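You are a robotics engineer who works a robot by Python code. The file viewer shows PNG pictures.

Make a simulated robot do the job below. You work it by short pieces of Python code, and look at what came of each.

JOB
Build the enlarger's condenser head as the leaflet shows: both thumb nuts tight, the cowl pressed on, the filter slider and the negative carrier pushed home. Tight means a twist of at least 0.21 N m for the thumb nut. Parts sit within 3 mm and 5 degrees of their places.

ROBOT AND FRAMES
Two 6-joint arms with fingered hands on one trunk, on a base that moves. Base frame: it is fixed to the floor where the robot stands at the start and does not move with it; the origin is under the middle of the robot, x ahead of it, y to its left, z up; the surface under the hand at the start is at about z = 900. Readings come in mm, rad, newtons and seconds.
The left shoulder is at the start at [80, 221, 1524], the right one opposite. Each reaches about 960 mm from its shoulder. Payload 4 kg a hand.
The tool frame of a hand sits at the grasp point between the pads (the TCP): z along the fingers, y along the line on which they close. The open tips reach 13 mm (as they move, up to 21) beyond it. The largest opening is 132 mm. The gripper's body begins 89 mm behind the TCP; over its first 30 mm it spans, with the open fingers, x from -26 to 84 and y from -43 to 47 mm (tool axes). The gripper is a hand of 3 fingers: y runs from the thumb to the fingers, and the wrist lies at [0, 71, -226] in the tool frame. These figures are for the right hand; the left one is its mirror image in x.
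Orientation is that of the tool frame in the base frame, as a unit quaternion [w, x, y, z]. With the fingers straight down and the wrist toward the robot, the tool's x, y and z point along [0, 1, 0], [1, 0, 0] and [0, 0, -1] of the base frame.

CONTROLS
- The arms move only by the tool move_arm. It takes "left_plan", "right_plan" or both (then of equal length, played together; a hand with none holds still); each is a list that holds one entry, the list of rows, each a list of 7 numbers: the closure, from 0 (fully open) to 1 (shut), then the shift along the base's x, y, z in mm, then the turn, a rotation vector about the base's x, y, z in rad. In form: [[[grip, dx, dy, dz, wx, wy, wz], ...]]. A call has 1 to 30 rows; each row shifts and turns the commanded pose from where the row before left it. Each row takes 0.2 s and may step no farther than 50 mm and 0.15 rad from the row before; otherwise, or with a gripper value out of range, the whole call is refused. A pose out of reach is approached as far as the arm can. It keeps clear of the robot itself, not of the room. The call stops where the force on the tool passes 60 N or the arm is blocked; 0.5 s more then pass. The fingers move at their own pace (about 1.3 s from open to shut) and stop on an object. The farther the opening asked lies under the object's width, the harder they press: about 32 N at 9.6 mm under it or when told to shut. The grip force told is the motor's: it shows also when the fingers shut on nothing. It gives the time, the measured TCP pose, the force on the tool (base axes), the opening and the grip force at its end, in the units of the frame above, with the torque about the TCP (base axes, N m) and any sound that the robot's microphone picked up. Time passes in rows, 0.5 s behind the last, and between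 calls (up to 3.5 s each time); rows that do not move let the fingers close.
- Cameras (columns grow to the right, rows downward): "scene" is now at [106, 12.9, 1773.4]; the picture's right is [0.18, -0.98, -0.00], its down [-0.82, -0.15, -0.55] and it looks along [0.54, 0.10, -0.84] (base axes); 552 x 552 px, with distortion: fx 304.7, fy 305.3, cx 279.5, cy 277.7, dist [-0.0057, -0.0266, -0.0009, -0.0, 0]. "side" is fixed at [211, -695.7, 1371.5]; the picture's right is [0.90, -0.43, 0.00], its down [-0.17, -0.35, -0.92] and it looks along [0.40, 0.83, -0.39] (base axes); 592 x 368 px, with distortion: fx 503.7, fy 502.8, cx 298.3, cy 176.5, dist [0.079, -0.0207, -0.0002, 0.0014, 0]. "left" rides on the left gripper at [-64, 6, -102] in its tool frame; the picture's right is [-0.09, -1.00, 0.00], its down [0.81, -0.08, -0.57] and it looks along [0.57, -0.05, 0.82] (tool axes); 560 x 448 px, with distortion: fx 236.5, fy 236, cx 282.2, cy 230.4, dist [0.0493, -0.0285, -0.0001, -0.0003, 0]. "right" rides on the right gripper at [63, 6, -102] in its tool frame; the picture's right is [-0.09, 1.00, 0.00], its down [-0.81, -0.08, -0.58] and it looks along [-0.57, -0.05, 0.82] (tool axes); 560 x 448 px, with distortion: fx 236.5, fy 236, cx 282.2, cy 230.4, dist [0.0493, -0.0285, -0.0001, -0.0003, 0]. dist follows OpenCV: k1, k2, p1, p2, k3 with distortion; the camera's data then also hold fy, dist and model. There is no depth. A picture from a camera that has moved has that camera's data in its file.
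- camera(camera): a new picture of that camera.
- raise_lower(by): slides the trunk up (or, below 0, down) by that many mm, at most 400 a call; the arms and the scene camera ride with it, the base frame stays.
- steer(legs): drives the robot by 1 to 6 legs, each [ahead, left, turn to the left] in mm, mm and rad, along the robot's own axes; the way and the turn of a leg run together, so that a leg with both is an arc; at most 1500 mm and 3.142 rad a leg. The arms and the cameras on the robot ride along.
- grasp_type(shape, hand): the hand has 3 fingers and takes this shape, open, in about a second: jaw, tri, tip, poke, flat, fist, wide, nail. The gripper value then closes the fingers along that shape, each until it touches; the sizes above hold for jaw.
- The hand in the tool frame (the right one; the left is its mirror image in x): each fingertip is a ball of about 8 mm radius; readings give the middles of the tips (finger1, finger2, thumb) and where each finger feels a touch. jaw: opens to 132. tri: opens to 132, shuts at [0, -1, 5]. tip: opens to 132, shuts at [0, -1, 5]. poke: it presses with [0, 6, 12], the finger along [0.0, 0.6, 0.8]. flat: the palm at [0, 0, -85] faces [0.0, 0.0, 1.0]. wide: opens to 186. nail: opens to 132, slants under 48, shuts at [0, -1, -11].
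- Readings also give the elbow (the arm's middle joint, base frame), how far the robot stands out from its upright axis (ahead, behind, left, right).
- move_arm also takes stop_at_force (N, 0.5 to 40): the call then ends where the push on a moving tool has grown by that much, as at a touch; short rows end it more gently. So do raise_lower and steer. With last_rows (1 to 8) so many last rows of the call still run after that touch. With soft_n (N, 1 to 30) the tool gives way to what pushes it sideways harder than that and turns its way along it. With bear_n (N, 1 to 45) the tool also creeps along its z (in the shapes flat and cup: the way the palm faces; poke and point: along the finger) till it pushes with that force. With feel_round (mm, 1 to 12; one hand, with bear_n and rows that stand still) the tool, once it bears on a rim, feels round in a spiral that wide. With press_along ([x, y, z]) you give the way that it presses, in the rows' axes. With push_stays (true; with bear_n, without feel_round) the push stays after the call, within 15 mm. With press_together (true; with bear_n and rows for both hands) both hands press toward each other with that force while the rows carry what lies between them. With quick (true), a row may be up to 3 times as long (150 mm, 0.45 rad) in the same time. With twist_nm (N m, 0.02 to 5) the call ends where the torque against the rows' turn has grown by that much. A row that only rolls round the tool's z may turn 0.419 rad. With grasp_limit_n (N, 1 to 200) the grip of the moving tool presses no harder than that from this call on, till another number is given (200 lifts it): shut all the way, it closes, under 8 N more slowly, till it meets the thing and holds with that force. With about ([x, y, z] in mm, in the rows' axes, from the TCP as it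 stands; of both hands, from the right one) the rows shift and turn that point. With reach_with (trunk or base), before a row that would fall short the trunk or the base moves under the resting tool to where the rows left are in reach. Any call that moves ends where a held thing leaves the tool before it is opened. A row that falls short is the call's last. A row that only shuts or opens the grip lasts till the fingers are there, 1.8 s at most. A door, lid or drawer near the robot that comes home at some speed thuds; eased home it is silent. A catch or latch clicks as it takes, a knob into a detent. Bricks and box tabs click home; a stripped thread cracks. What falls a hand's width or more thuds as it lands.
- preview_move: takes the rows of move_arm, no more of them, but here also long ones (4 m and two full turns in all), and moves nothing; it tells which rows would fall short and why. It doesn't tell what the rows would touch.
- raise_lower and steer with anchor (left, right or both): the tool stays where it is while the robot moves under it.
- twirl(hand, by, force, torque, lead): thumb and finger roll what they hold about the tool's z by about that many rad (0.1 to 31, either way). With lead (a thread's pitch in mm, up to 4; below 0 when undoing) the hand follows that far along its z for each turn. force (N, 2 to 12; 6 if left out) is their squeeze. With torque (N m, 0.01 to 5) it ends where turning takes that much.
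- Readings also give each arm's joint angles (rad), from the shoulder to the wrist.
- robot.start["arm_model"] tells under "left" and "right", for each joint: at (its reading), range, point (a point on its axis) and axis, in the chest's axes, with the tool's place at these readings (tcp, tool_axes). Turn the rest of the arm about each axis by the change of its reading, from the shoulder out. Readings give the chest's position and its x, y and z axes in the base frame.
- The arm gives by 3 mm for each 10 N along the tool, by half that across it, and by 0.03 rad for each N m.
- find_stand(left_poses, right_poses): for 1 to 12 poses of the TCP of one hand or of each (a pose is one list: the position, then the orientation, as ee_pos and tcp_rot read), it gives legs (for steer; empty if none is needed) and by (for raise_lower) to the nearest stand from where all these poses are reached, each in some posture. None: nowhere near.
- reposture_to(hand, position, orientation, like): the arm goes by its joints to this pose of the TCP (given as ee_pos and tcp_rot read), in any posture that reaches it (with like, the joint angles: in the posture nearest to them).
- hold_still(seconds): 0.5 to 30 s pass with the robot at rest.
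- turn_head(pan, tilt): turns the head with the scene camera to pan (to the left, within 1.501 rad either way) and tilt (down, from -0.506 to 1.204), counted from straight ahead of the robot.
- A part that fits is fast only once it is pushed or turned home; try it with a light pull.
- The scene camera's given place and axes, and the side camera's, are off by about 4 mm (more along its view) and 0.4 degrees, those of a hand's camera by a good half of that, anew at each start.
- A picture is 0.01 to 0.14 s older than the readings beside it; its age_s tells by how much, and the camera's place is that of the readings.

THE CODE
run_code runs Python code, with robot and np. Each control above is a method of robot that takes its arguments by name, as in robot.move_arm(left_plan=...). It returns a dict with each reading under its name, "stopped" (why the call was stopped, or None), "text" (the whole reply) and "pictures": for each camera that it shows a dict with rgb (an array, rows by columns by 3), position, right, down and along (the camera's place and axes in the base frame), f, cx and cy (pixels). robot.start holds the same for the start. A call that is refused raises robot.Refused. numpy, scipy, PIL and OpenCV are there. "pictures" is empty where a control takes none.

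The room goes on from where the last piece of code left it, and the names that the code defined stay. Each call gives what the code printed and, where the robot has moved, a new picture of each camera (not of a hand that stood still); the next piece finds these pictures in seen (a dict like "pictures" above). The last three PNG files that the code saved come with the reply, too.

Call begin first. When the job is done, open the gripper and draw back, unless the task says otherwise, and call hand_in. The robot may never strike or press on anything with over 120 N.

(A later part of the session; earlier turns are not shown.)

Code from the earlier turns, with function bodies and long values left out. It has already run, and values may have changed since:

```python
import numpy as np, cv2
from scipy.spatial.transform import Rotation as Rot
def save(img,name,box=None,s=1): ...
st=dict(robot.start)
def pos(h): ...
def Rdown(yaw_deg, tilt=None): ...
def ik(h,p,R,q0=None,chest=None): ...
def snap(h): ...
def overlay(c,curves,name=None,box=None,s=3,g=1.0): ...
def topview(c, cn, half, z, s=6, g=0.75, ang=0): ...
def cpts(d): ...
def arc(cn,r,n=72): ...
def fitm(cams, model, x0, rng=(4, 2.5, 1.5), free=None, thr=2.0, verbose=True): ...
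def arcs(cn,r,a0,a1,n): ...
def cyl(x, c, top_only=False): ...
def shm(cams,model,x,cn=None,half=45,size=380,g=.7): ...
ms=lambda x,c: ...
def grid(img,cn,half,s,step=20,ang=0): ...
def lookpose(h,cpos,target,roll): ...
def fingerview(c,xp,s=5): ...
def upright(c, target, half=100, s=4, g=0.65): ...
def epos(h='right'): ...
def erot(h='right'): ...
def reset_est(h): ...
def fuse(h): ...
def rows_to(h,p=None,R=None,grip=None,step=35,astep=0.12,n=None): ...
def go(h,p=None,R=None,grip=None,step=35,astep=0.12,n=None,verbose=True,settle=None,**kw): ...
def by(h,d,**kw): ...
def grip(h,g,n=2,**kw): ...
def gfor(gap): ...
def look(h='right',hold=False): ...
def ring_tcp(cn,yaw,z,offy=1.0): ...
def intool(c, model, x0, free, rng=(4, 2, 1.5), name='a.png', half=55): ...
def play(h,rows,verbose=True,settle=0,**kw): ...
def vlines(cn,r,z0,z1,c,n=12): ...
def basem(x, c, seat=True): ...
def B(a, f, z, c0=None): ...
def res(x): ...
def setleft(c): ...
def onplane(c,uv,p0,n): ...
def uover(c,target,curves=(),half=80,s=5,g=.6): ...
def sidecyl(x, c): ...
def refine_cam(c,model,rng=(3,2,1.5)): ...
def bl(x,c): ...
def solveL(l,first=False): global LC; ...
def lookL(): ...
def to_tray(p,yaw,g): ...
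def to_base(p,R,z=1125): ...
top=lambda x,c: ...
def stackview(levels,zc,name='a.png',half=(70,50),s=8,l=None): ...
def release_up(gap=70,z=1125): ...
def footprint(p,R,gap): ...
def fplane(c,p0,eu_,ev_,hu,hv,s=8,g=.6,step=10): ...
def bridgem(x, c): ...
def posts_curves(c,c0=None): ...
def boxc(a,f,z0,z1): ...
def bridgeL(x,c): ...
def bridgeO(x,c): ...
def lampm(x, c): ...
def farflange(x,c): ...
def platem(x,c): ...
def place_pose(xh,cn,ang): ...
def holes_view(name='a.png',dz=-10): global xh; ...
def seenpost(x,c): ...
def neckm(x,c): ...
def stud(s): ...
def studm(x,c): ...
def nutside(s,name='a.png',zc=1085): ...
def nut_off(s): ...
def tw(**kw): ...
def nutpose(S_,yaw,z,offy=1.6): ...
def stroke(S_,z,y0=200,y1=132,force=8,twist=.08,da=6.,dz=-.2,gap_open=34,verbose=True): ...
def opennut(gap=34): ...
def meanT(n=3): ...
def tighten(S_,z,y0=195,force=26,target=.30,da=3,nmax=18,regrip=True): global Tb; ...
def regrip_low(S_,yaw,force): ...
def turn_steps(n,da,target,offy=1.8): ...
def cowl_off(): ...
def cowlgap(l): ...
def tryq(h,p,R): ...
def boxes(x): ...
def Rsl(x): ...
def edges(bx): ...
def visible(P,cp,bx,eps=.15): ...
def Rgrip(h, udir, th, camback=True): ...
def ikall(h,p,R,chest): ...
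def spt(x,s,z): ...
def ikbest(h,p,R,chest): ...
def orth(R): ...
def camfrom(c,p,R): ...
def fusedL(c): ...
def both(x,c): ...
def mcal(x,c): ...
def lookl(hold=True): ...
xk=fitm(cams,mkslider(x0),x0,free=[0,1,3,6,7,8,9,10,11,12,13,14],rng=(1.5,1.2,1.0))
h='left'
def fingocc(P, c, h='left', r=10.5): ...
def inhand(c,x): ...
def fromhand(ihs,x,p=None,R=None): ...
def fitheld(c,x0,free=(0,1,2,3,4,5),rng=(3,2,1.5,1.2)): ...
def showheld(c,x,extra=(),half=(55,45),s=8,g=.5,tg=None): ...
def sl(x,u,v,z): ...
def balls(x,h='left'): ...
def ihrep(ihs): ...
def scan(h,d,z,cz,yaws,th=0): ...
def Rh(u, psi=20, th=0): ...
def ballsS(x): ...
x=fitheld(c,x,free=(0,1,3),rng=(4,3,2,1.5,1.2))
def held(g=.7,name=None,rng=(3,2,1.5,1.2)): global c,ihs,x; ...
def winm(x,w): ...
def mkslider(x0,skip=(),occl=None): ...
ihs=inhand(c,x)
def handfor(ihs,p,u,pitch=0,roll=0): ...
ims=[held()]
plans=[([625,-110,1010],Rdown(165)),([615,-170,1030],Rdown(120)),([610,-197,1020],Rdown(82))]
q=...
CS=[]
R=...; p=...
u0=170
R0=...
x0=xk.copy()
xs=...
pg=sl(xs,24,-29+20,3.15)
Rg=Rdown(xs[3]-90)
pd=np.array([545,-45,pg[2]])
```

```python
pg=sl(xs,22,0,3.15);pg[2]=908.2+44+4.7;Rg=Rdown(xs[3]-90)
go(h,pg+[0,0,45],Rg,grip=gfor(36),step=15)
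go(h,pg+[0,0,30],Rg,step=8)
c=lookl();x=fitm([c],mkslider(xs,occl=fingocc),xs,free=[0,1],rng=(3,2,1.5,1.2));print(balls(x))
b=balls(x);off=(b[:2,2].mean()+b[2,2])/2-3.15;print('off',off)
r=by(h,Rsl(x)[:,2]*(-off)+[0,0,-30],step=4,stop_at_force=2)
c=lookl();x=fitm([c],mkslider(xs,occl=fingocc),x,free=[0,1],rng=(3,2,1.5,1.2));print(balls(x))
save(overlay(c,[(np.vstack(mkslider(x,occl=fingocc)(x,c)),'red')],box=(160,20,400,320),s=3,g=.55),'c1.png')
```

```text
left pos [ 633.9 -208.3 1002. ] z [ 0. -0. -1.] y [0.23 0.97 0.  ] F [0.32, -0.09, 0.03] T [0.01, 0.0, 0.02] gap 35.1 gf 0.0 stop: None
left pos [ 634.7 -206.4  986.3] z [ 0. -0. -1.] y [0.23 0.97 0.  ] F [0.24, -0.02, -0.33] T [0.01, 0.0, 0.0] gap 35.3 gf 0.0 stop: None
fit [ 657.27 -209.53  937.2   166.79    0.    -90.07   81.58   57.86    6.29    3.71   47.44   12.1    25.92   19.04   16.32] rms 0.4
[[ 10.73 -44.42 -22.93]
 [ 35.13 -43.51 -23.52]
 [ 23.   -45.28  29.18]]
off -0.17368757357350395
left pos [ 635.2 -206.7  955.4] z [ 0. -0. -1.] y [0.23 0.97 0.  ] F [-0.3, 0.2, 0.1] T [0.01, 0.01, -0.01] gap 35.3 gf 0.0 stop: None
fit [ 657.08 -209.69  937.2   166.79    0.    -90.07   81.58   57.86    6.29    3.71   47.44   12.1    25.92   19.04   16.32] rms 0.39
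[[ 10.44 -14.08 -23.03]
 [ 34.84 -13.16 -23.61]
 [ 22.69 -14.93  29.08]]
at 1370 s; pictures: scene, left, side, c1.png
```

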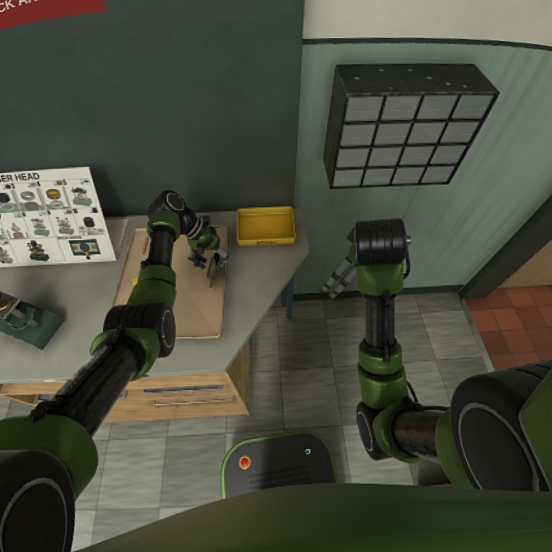

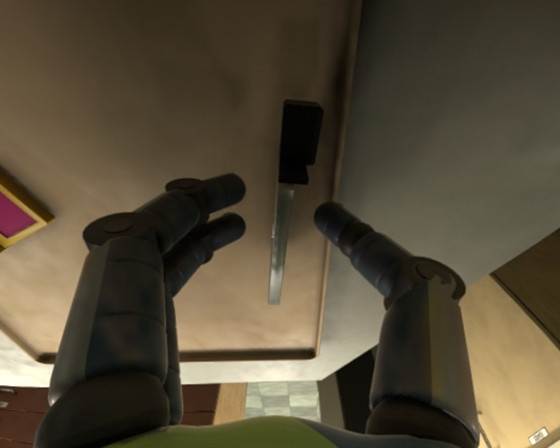

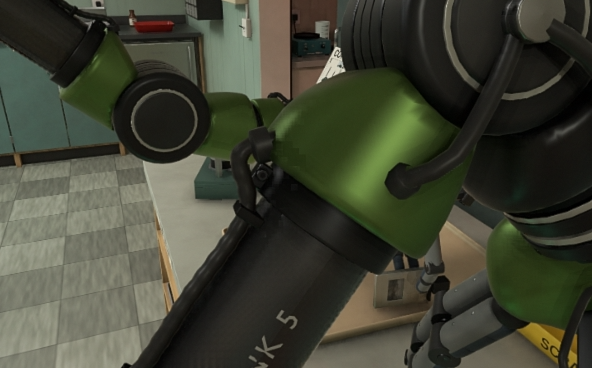

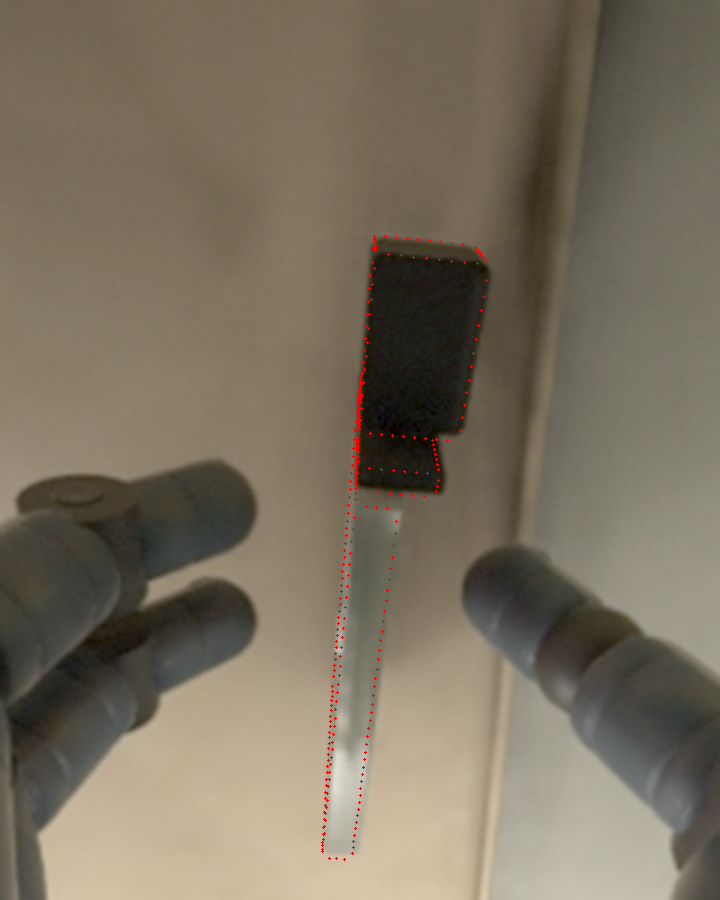

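```python
by(h,[0,0,-2],verbose=False)
grip(h,gfor(20),n=3,verbose=False);grip(h,gfor(11),n=3)
r=grip(h,1.0,n=6,grasp_limit_n=14);print(st['left_fingertips'],r.get('left_touch'))
c=lookl();x=fitm([c],mkslider(xs,occl=fingocc),x,free=[0,1,3,5],rng=(3,2,1.5,1.2));ihs=inhand(c,x)
by(h,[0,0,7],step=2)
c=lookl();x=fromhand(ihs,x);x1=fitm([c],mkslider(x,occl=fingocc),x,free=[0,1,2,3,4,5],rng=(3,2,1.5,1.2));print(x[:6],st['left_touch'],st['left_ft_force'])
save(overlay(c,[(np.vstack(mkslider(x,occl=fingocc)(x,c)),'red')],box=(160,20,400,320),s=3,g=.55),'c1.png')
```

```text
left pos [ 636.9 -205.5  954.1] z [ 0. -0. -1.] y [0.23 0.97 0.  ] F [-0.19, -0.1, -0.15] T [0.03, 0.0, 0.01] gap 11.8 gf 0.1 stop: None
left pos [ 635.5 -206.2  953.9] z [ 0. -0. -1.] y [0.23 0.97 0.  ] F [0.0, -0.18, 0.12] T [0.01, -0.01, 0.04] gap 3.4 gf 14.1 stop: None
[[-12.4, 8.6, 5.1], [12.6, 9.2, 5.9], [0.6, -10.2, 3.4]] [[-11.1, 3.7, 4.9], [12.6, 3.5, 4.6], [0.5, -3.7, 3.7]]
fit [ 657.68 -209.35  937.2   165.74    0.    -89.05   81.58   57.86    6.29    3.71   47.44   12.1    25.92   19.04   16.32] rms 0.36
left pos [ 634.5 -206.2  962.7] z [ 0. -0. -1.] y [0.23 0.97 0.  ] F [-0.41, 0.24, -0.89] T [0.01, -0.03, -0.03] gap 3.5 gf 14.1 stop: None
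fit [ 657.88 -209.51  950.64  165.88   -1.26  -88.48   81.58   57.86    6.29    3.71   47.44   12.1    25.92   19.04   16.32] rms 0.29
[ 657.46 -209.35  944.49  165.74    0.    -89.05] [[-10.8, 3.1, 4.6], [11.8, 2.9, 4.5], [-0.3, -4.2, 4.4]] [-0.3, -0.3, -1.0]
at 1378 s; pictures: scene, left, side, c1.png
```

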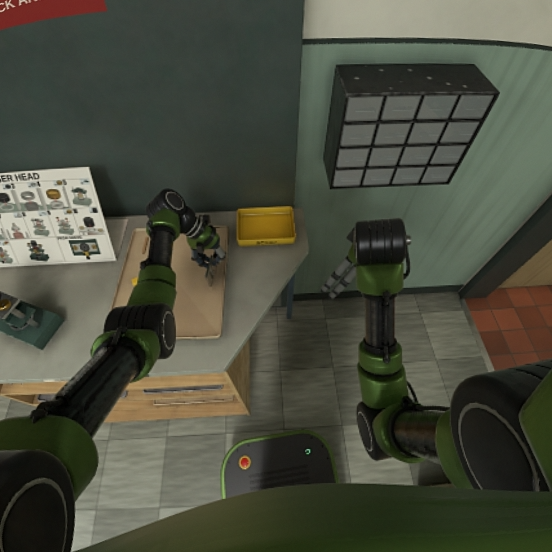

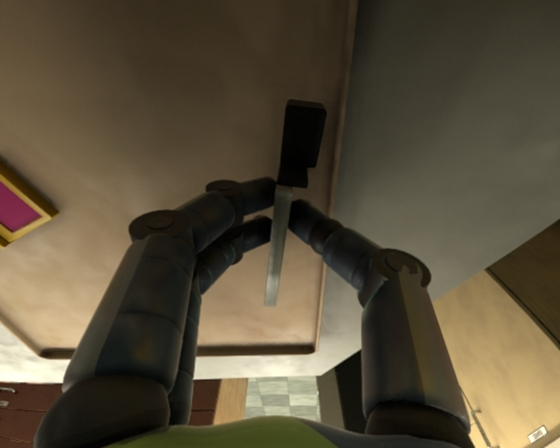

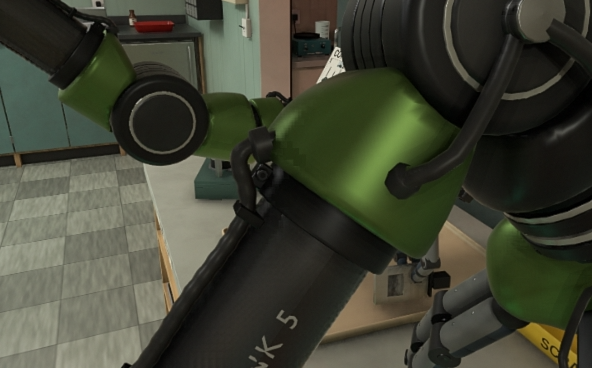

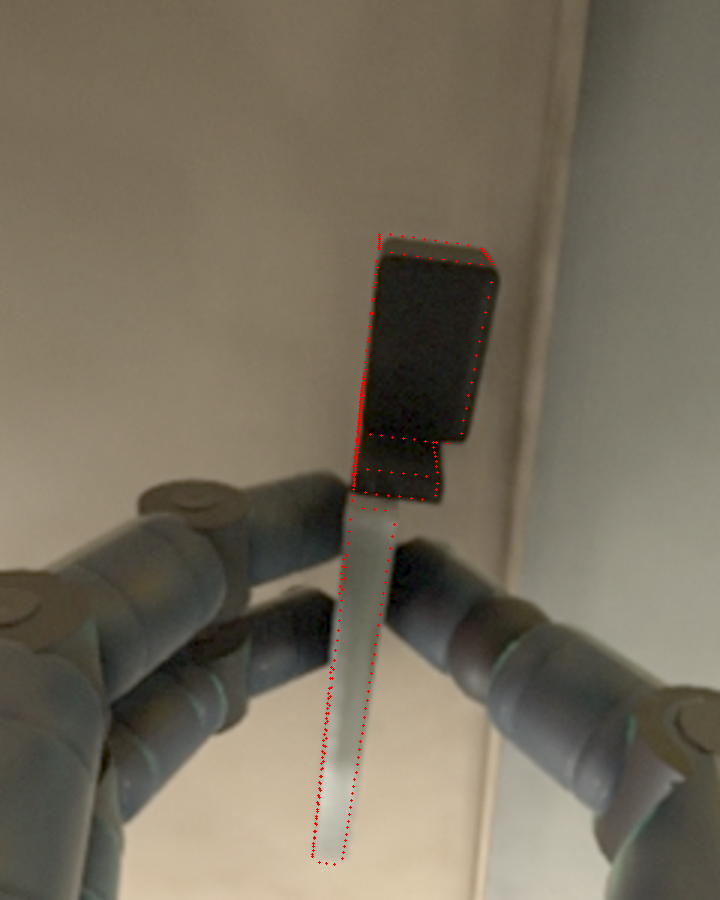

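```python
z=epos(h)[2]+3
go(h,[600,-150,z],Rdown(95),step=10,astep=.06)
go(h,[555,-90,z],Rdown(164),step=10,astep=.07)
print(st['left_touch'],st['left_joint angles'])
r=by(h,[0,0,-13],step=1.5,stop_at_force=2.5)
c=lookl();x=fromhand(ihs,x);x[2]=937.2;x=fitm([c],mkslider(x,occl=fingocc),x,free=[0,1,3,5],rng=(3,2,1.5,1.2));print(balls(x),st['left_ft_force'])
save(overlay(c,[(np.vstack(mkslider(x,occl=fingocc)(x,c)),'red')],box=(160,20,400,320),s=3,g=.55),'c1.png')
```

```text
left pos [ 599.4 -149.5  963.7] z [-0.   -0.01 -1.  ] y [-0.08  1.   -0.01] F [-0.06, -0.38, -0.73] T [-0.01, -0.02, -0.01] gap 3.9 gf 13.8 stop: None
left pos [552.4 -88.8 963.9] z [ 0.  0. -1.] y [-0.96  0.28  0.  ] F [0.05, 0.01, -0.74] T [0.04, 0.0, 0.0] gap 3.6 gf 14.8 stop: None
[[-10.7, 3.2, 5.2], [12.0, 2.6, 4.9], [0.5, -4.1, 4.0]] [0.08, 0.199, 0.0, 1.682, 0.251, -1.227, 2.761]
left pos [553.9 -90.4 952.7] z [ 0.  0. -1.] y [-0.96  0.28  0.  ] F [0.7, 0.6, 0.6] T [0.0, 0.0, 0.0] gap 3.7 gf 14.1 stop: None
fit [ 558.41  -68.12  937.2  -106.67   -0.09  -88.82   81.58   57.86    6.29    3.71   47.44   12.1    25.92   19.04   16.32] rms 0.35
[[ 10.22  -9.56  -6.09]
 [ 34.73  -8.64  -6.77]
 [ 21.34 -10.54  13.64]] [0.3, -0.2, 1.0]
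at 1387 s; pictures: scene, left, side, c1.png
```

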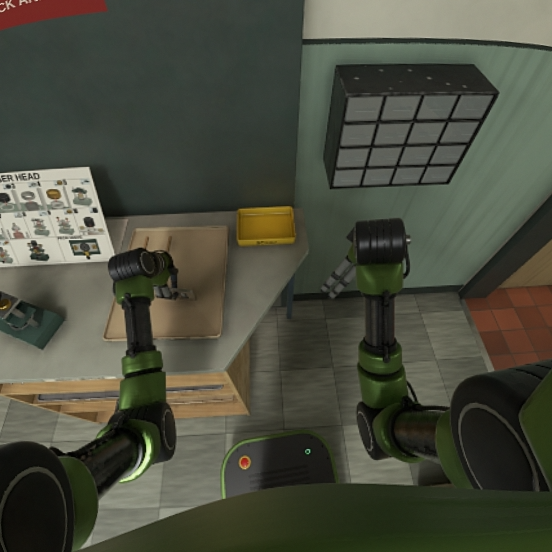

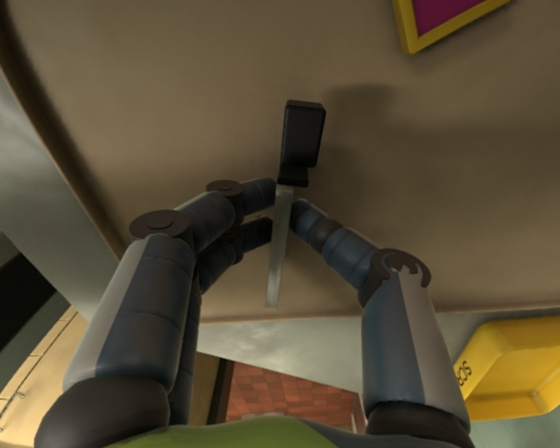

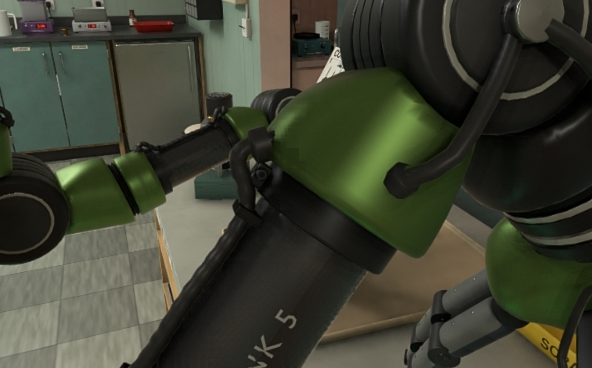

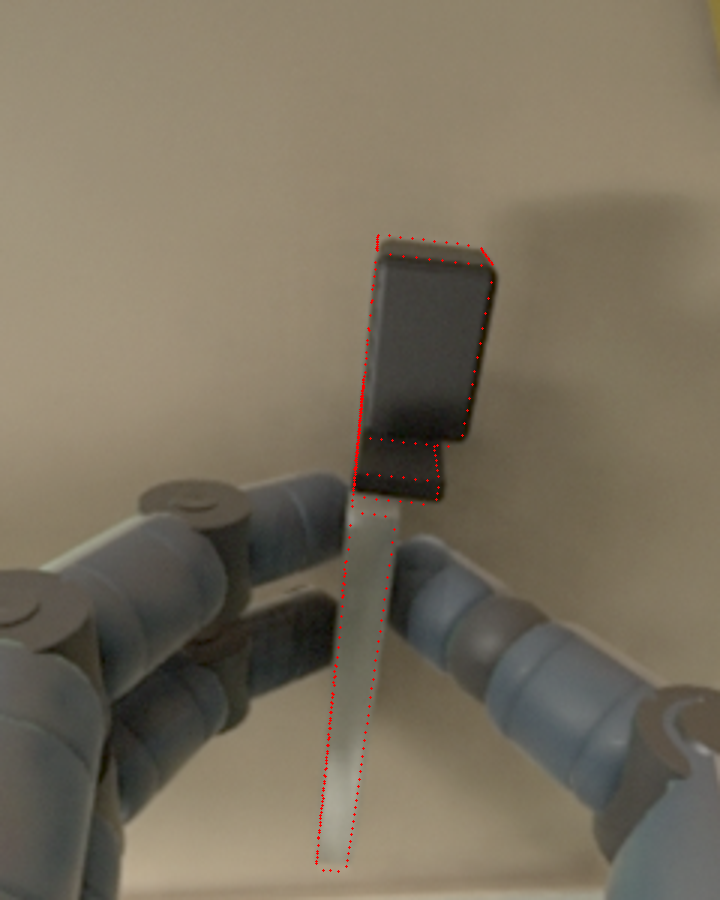

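```python
dirv=-Rsl(x)[:,2];dirv[2]=0;dirv/=np.linalg.norm(dirv)
P0=sl(x,0,29,0);uu=Rsl(x)[:,0];P0=P0+uu*((epos(h)-P0)@uu);P0[2]=908.2
def tcp_for(phi,rho,gap):
    s_,c_=np.sin(np.radians(phi)),np.cos(np.radians(phi))
    return P0+dirv*(rho*s_+8*c_-(gap/2+8))+[0,0,rho*c_-8*s_+5]
print(epos(h),tcp_for(0,40,6))
grip(h,gfor(11),n=3)
ims=[]
for phi,rho,gap in((10,42,11),(19,44,11),(32,47,18)):
    r=go(h,tcp_for(phi,rho,gap),grip=gfor(gap),step=3,stop_at_force=4)
    print(phi,r.get('left_touch'))
    c=lookl();ims.append(overlay(c,[],box=(130,60,430,320),s=2,g=.55))
    if r['stopped']: break
save(np.hstack(ims),'c1.png')
```

```text
[554.13 -89.84 951.65] [555.51 -90.32 953.2 ]
left pos [554.  -90.2 952.2] z [ 0.  0. -1.] y [-0.96  0.28  0.  ] F [0.16, -0.03, 0.86] T [0.0, 0.02, 0.03] gap 9.9 gf 0.1 stop: None
left pos [550.9 -89.9 952.8] z [ 0.  0. -1.] y [-0.96  0.28  0.  ] F [0.6, -0.5, 0.2] T [0.01, -0.01, -0.01] gap 9.9 gf 0.0 stop: None
10 None
left pos [544.8 -86.5 952.3] z [ 0. -0. -1.] y [-0.96  0.28 -0.  ] F [0.4, 0.2, 0.6] T [0.0, -0.05, -0.02] gap 10.3 gf 0.1 stop: None
19 None
left pos [539.  -85.6 951.7] z [ 0.  0. -1.] y [-0.96  0.28  0.  ] F [0.4, 0.3, -0.1] T [0.02, -0.01, 0.0] gap 17.5 gf 0.2 stop: None
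32 None
at 1393 s; pictures: scene, left, side, c1.png
```

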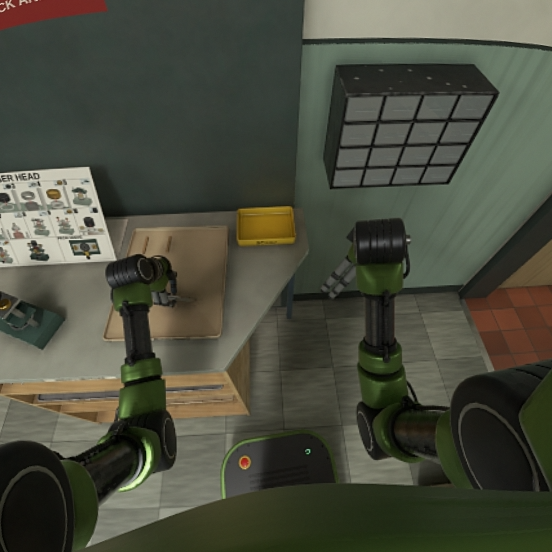

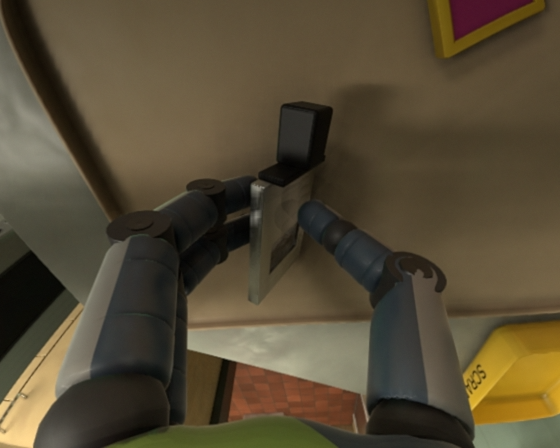

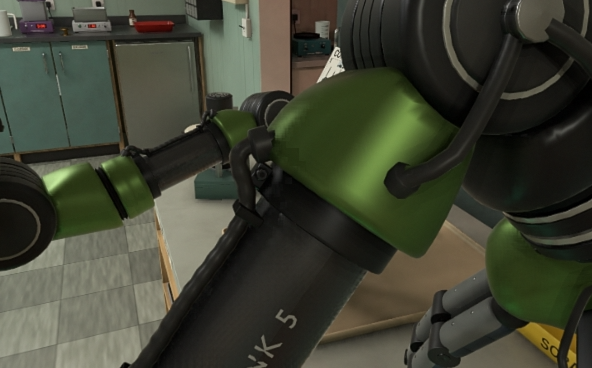

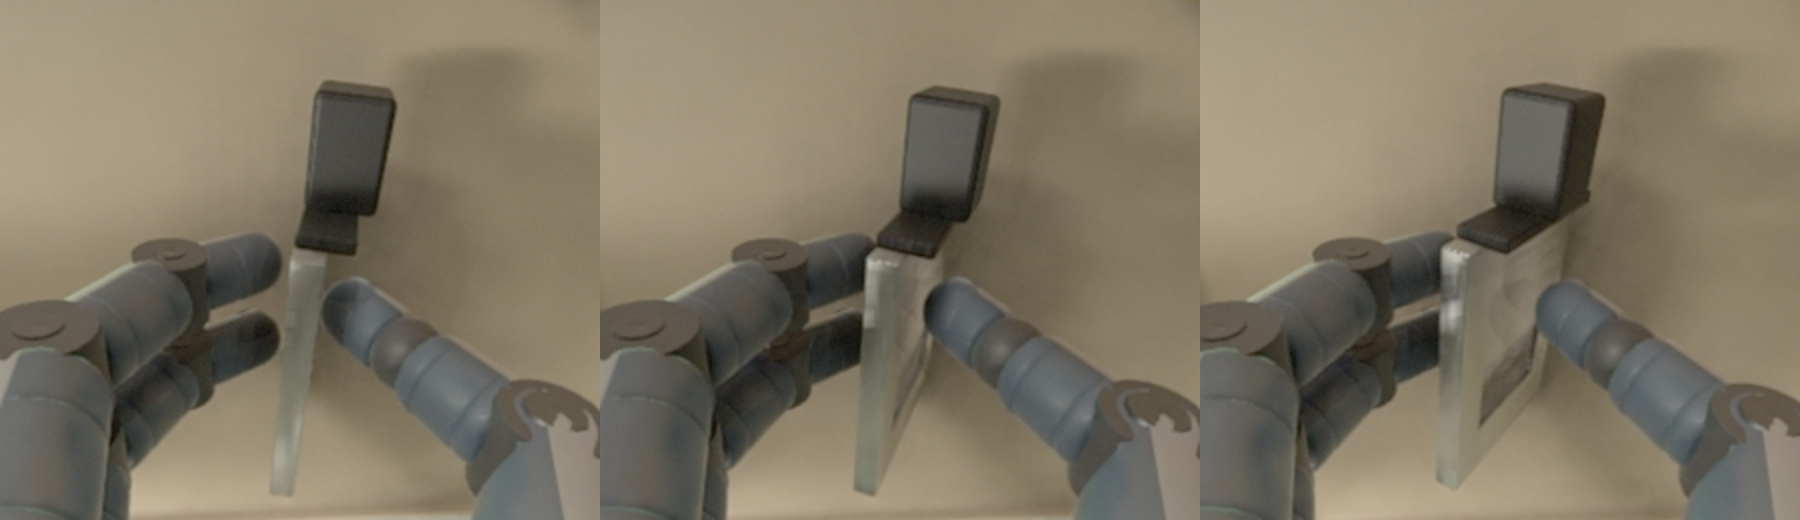

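```python
ims=[]
for phi,rho,gap in((44,50,27),(56,53,40),(67,55,56)):
    r=go(h,tcp_for(phi,rho,gap),grip=gfor(gap),step=3,stop_at_force=4)
    print(phi,r.get('left_touch'))
    c=lookl();ims.append(overlay(c,[],box=(130,60,430,320),s=2,g=.55))
    if r['stopped']: break
save(np.hstack(ims),'c1.png')
```

```text
left pos [533.8 -83.5 943.7] z [ 0.  0. -1.] y [-0.96  0.28  0.  ] F [0.0, 0.5, 0.0] T [0.02, -0.01, 0.01] gap 25.9 gf 0.0 stop: None
44 None
left pos [530.9 -84.4 937.4] z [ 0.  0. -1.] y [-0.96  0.28  0.  ] F [-0.3, -0.1, 0.5] T [-0.01, 0.02, 0.02] gap 38.7 gf 0.1 stop: None
56 None
left pos [535.3 -84.9 927.8] z [ 0.  0. -1.] y [-0.96  0.28  0.  ] F [0.0, 0.6, -0.2] T [-0.01, 0.0, 0.02] gap 55.3 gf 0.0 stop: None
67 None
at 1398 s; pictures: scene, left, side, c1.png
```

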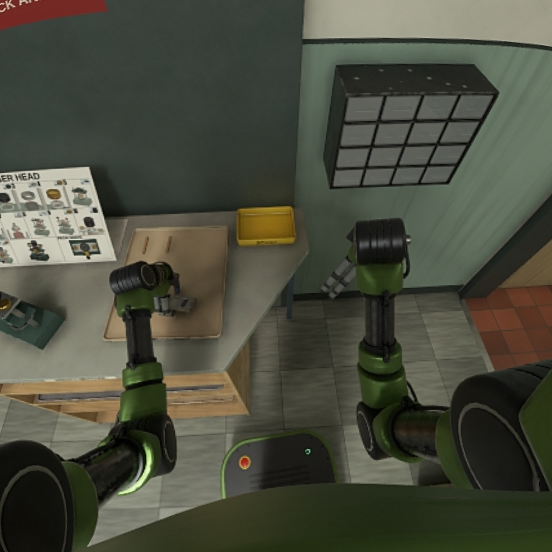

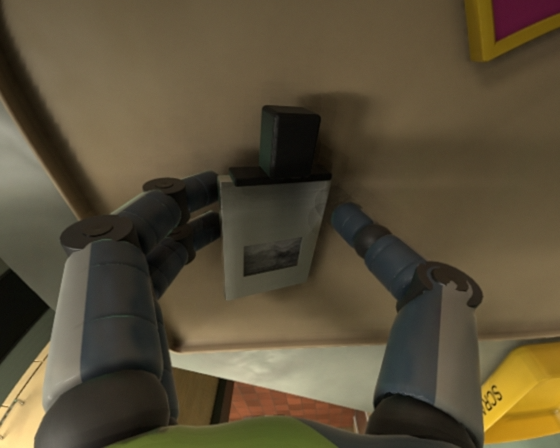

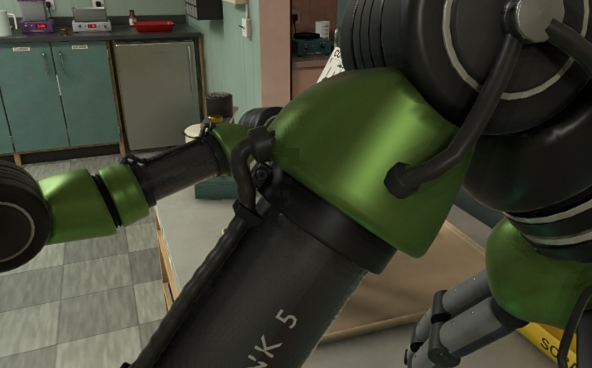

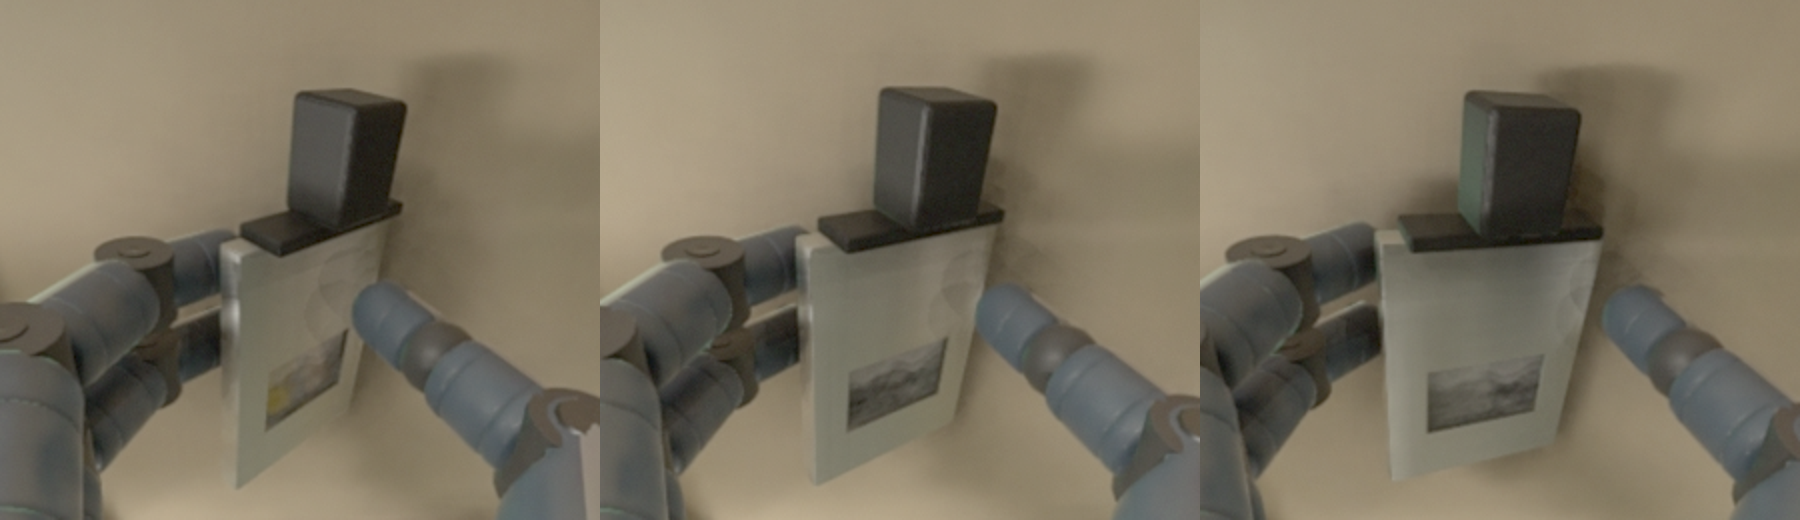

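```python
by(h,[0,0,-4.5],step=1.5,stop_at_force=3)
grip(h,gfor(100),n=5)
c=lookl()
save(overlay(c,[],box=(130,60,430,320),s=3,g=.55),'c1.png')
```

```text
left pos [534.6 -85.4 924. ] z [ 0.  0. -1.] y [-0.96  0.28  0.  ] F [0.2, 0.6, -0.8] T [0.06, 0.01, -0.04] gap 55.4 gf 0.0 stop: None
left pos [534.7 -85.5 924.2] z [ 0.  0. -1.] y [-0.96  0.28  0.  ] F [0.07, -0.15, 0.11] T [0.01, 0.0, -0.01] gap 101.1 gf 0.1 stop: None
at 1401 s; pictures: scene, left, side, c1.png
```

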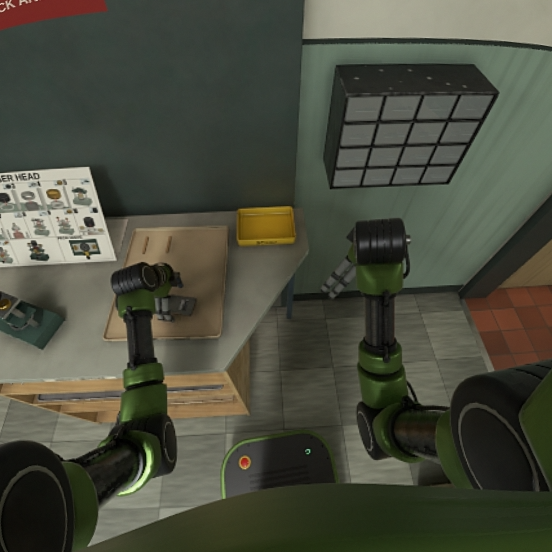

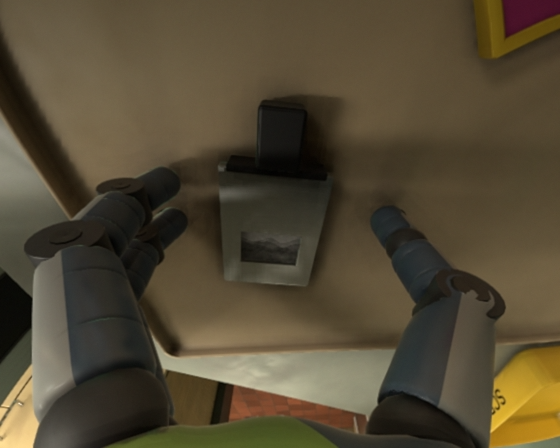

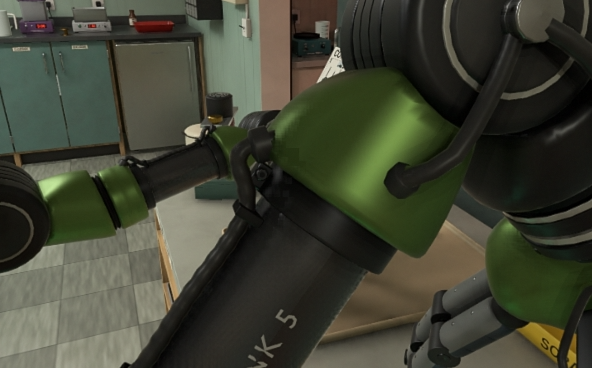

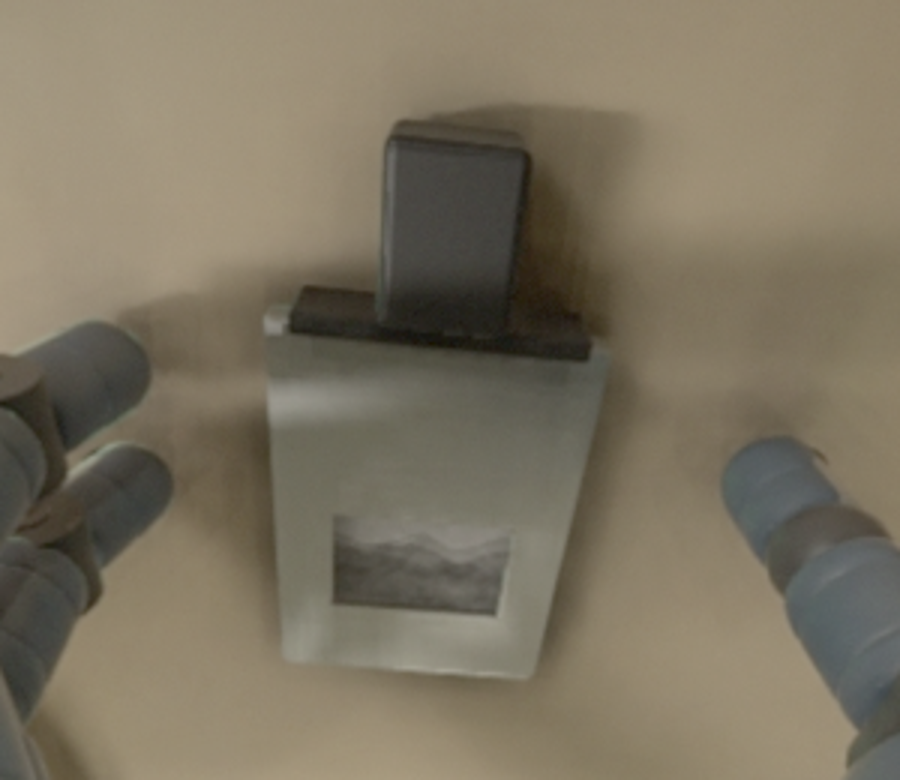

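```python
x0=xk.copy();x0[:3]=P0+dirv*31-uu*22;x0[3]=x[3];x0[4:6]=0
xk=fitheld(c,x0,free=(0,1,3),rng=(6,4,3,2,1.5,1.2))
def handle_down(xx,g=.55,s_outer=34.4):
    global x,c
    p=sl(xx,-xx[9]-16.8,2,13.0);R=Rh(xx[3],20,2)
    q,e,m=ik(h,p,R);print('q',q,m);assert e<1e-3 and m>.05
    go(h,p+[0,0,30],R,grip=gfor(28),step=10);grip(h,gfor(28),n=3,verbose=False)
    go(h,p+[0,0,15],R,step=6)
    c=lookl();x=fitheld(c,xx,free=(0,1,3));b=ballsS(x);print(b)
    ds=(s_outer-b[0,0]+(s_outer-22.7-b[1,0])+(s_outer-25.6-b[2,0]))/3;dv=0.6-(b[1,1]+b[2,1])/2
    by(h,Rsl(x)@np.array([-ds,dv,0]),verbose=False)
    r=by(h,[0,0,-17],step=1.5,stop_at_force=1.8)
    c=lookl();x=fitheld(c,x,free=(0,1,3));print(r.get('left_touch'));print(ballsS(x))
    return showheld(c,x,half=(55,45),s=7,g=g,tg=spt(x,0,8))
by(h,[0,0,28],step=6,verbose=False)
save(handle_down(xk),'c1.png')
```

```text
fit [ 527.32  -59.97  908.17 -106.44    0.      0.     81.58   57.86    6.29    3.71   47.44   12.1    25.92   19.04   16.32] rms 0.21
q [ 0.25  0.22  0.    1.52  0.58 -1.32  2.23] 0.6899806034455254
left pos [534.3 -39.6 949.3] z [-0.01 -0.04 -1.  ] y [-0.81  0.59 -0.01] F [-0.07, -0.21, -0.14] T [-0.03, -0.01, -0.04] gap 27.5 gf 0.1 stop: None
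left pos [535.8 -41.5 936.4] z [-0.01 -0.04 -1.  ] y [-0.81  0.59 -0.01] F [-0.04, 0.24, -0.25] T [0.01, -0.02, -0.02] gap 27.7 gf 0.0 stop: None
fit [ 527.99  -59.77  908.17 -106.39    0.      0.     81.58   57.86    6.29    3.71   47.44   12.1    25.92   19.04   16.32] rms 0.17
[[ 34.76 -15.02  22.7 ]
 [ 12.08 -21.98  23.21]
 [  8.76  22.97  24.51]]
left pos [535.3 -41.8 935.8] z [-0.01 -0.04 -1.  ] y [-0.81  0.59 -0.01] F [-0.4, -0.4, 1.6] T [-0.01, -0.03, -0.02] gap 28.0 gf 0.1 stop: stopped in row 4 (left hand): the force on the tool changed by as much as was asked; the commanded pose now lies on the row's line, as far along as the tool got
fit [ 527.76  -60.96  908.17 -106.33    0.      0.     81.58   57.86    6.29    3.71   47.44   12.1    25.92   19.04   16.32] rms 0.21
[None, None, [0.7, -20.5, 11.2]]
[[ 35.15 -14.86  22.22]
 [ 12.45 -21.75  22.79]
 [  8.81  24.45  22.84]]
at 1410 s; pictures: scene, left, side, c1.png
```

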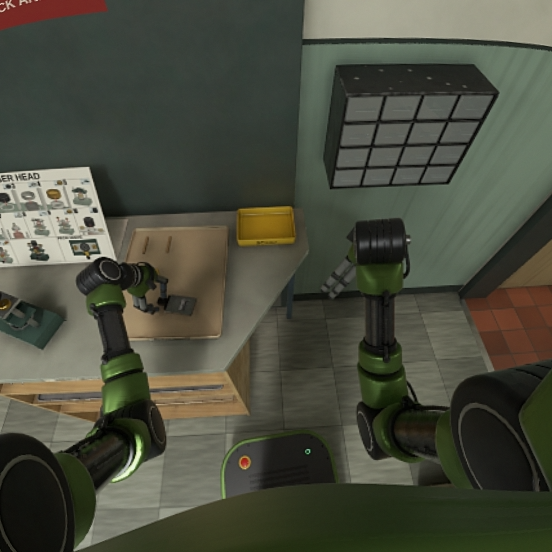

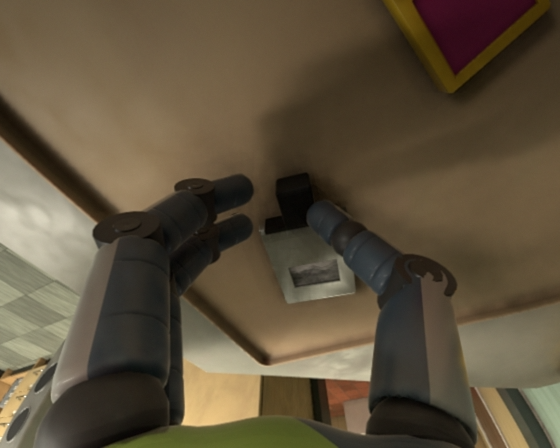

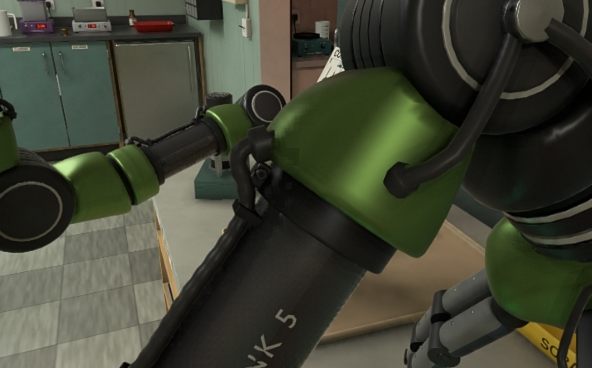

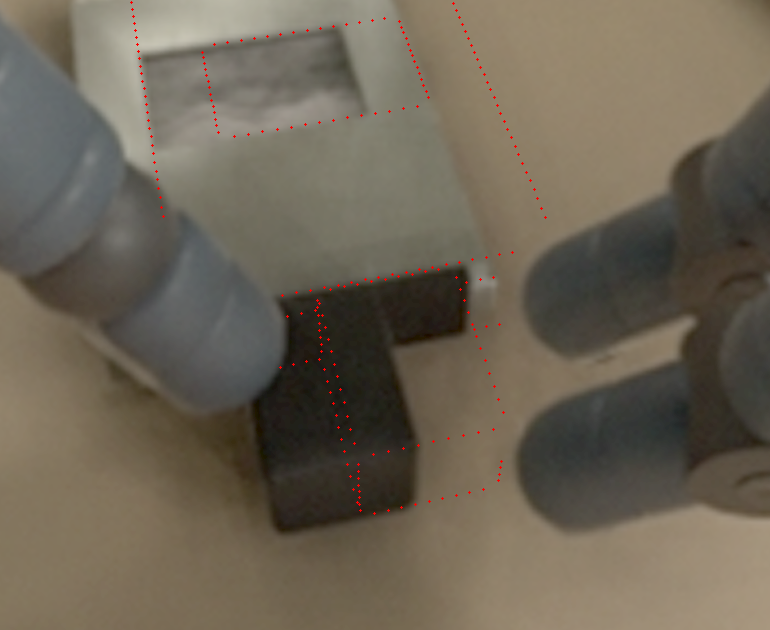

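```python
by(h,[0,0,14],step=4)
c=lookl();x0=x.copy();x0[:3]+=Rsl(x)[:,1]*12
xk=fitheld(c,x0,free=(0,1,3),rng=(5,4,3,2,1.5,1.2))
save(showheld(c,xk,half=(60,55),s=7,g=.55,tg=spt(xk,-20,8)),'c1.png')
```

```text
left pos [534.8 -42.7 949.5] z [-0.01 -0.04 -1.  ] y [-0.81  0.59 -0.01] F [0.09, 0.09, 0.11] T [0.02, 0.02, -0.02] gap 28.6 gf 0.1 stop: None
fit [ 538.57  -64.3   908.17 -106.88    0.      0.     81.58   57.86    6.29    3.71   47.44   12.1    25.92   19.04   16.32] rms 0.26
at 1412 s; pictures: scene, left, side, c1.png
```

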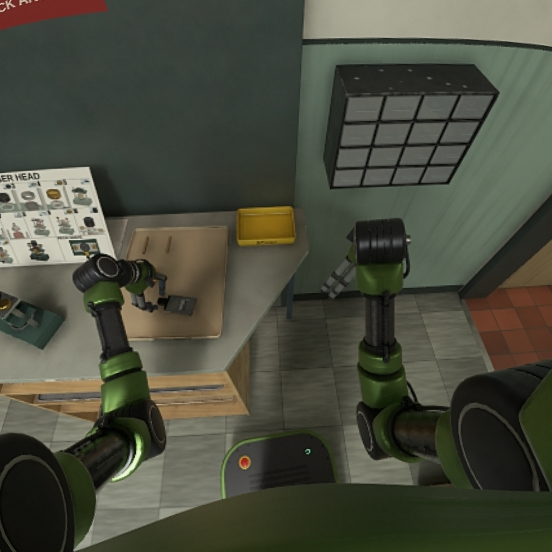

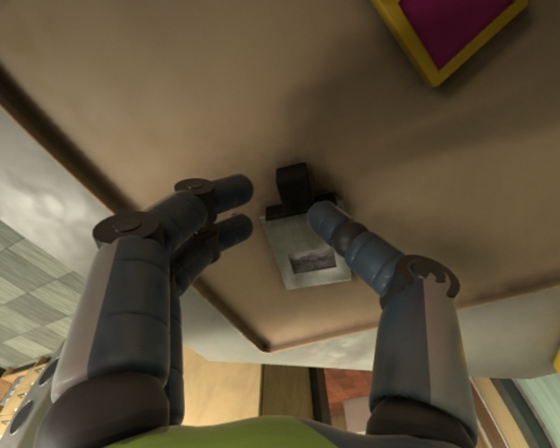

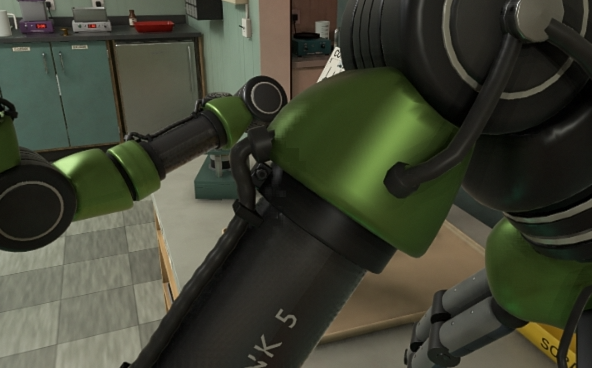

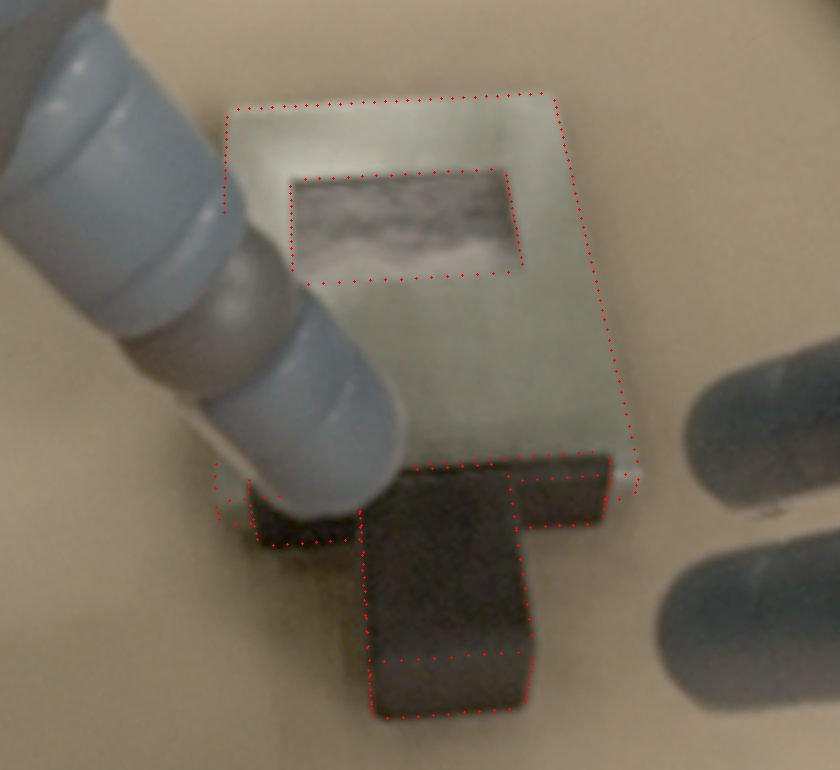

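```python
save(handle_down(xk,s_outer=34.6),'c1.png')
```

```text
q [ 0.24  0.25  0.    1.48  0.57 -1.3   2.23] 0.7022937572746224
left pos [546.2 -45.5 951.6] z [-0.01 -0.03 -1.  ] y [-0.8   0.6  -0.01] F [0.25, 0.12, -0.24] T [-0.01, 0.01, 0.01] gap 28.6 gf 0.0 stop: None
left pos [547.  -44.9 935.9] z [-0.   -0.04 -1.  ] y [-0.8   0.6  -0.02] F [0.3, 0.08, 0.14] T [0.0, -0.05, -0.02] gap 28.6 gf 0.2 stop: None
fit [ 538.07  -64.63  908.17 -106.97    0.      0.     81.58   57.86    6.29    3.71   47.44   12.1    25.92   19.04   16.32] rms 0.25
[[ 35.8  -14.2   22.56]
 [ 13.11 -21.14  23.04]
 [  9.26  23.39  24.25]]
left pos [547.3 -44.6 920.6] z [-0.   -0.04 -1.  ] y [-0.8   0.6  -0.02] F [0.5, 0.2, -0.3] T [0.03, -0.04, -0.02] gap 26.5 gf 0.0 stop: stopped in row 12 (left hand): the force on the tool changed by as much as was asked; the commanded pose now lies on the row's line, as far along as the tool got
fit [ 539.68  -63.2   908.17 -107.09    0.      0.     81.58   57.86    6.29    3.71   47.44   12.1    25.92   19.04   16.32] rms 0.22
[[-15.5, 20.8, 14.9], None, None]
[[ 34.68 -14.86   6.97]
 [ 11.97 -21.75   7.44]
 [  8.86  23.11   9.43]]
at 1420 s; pictures: scene, left, side, c1.png
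```

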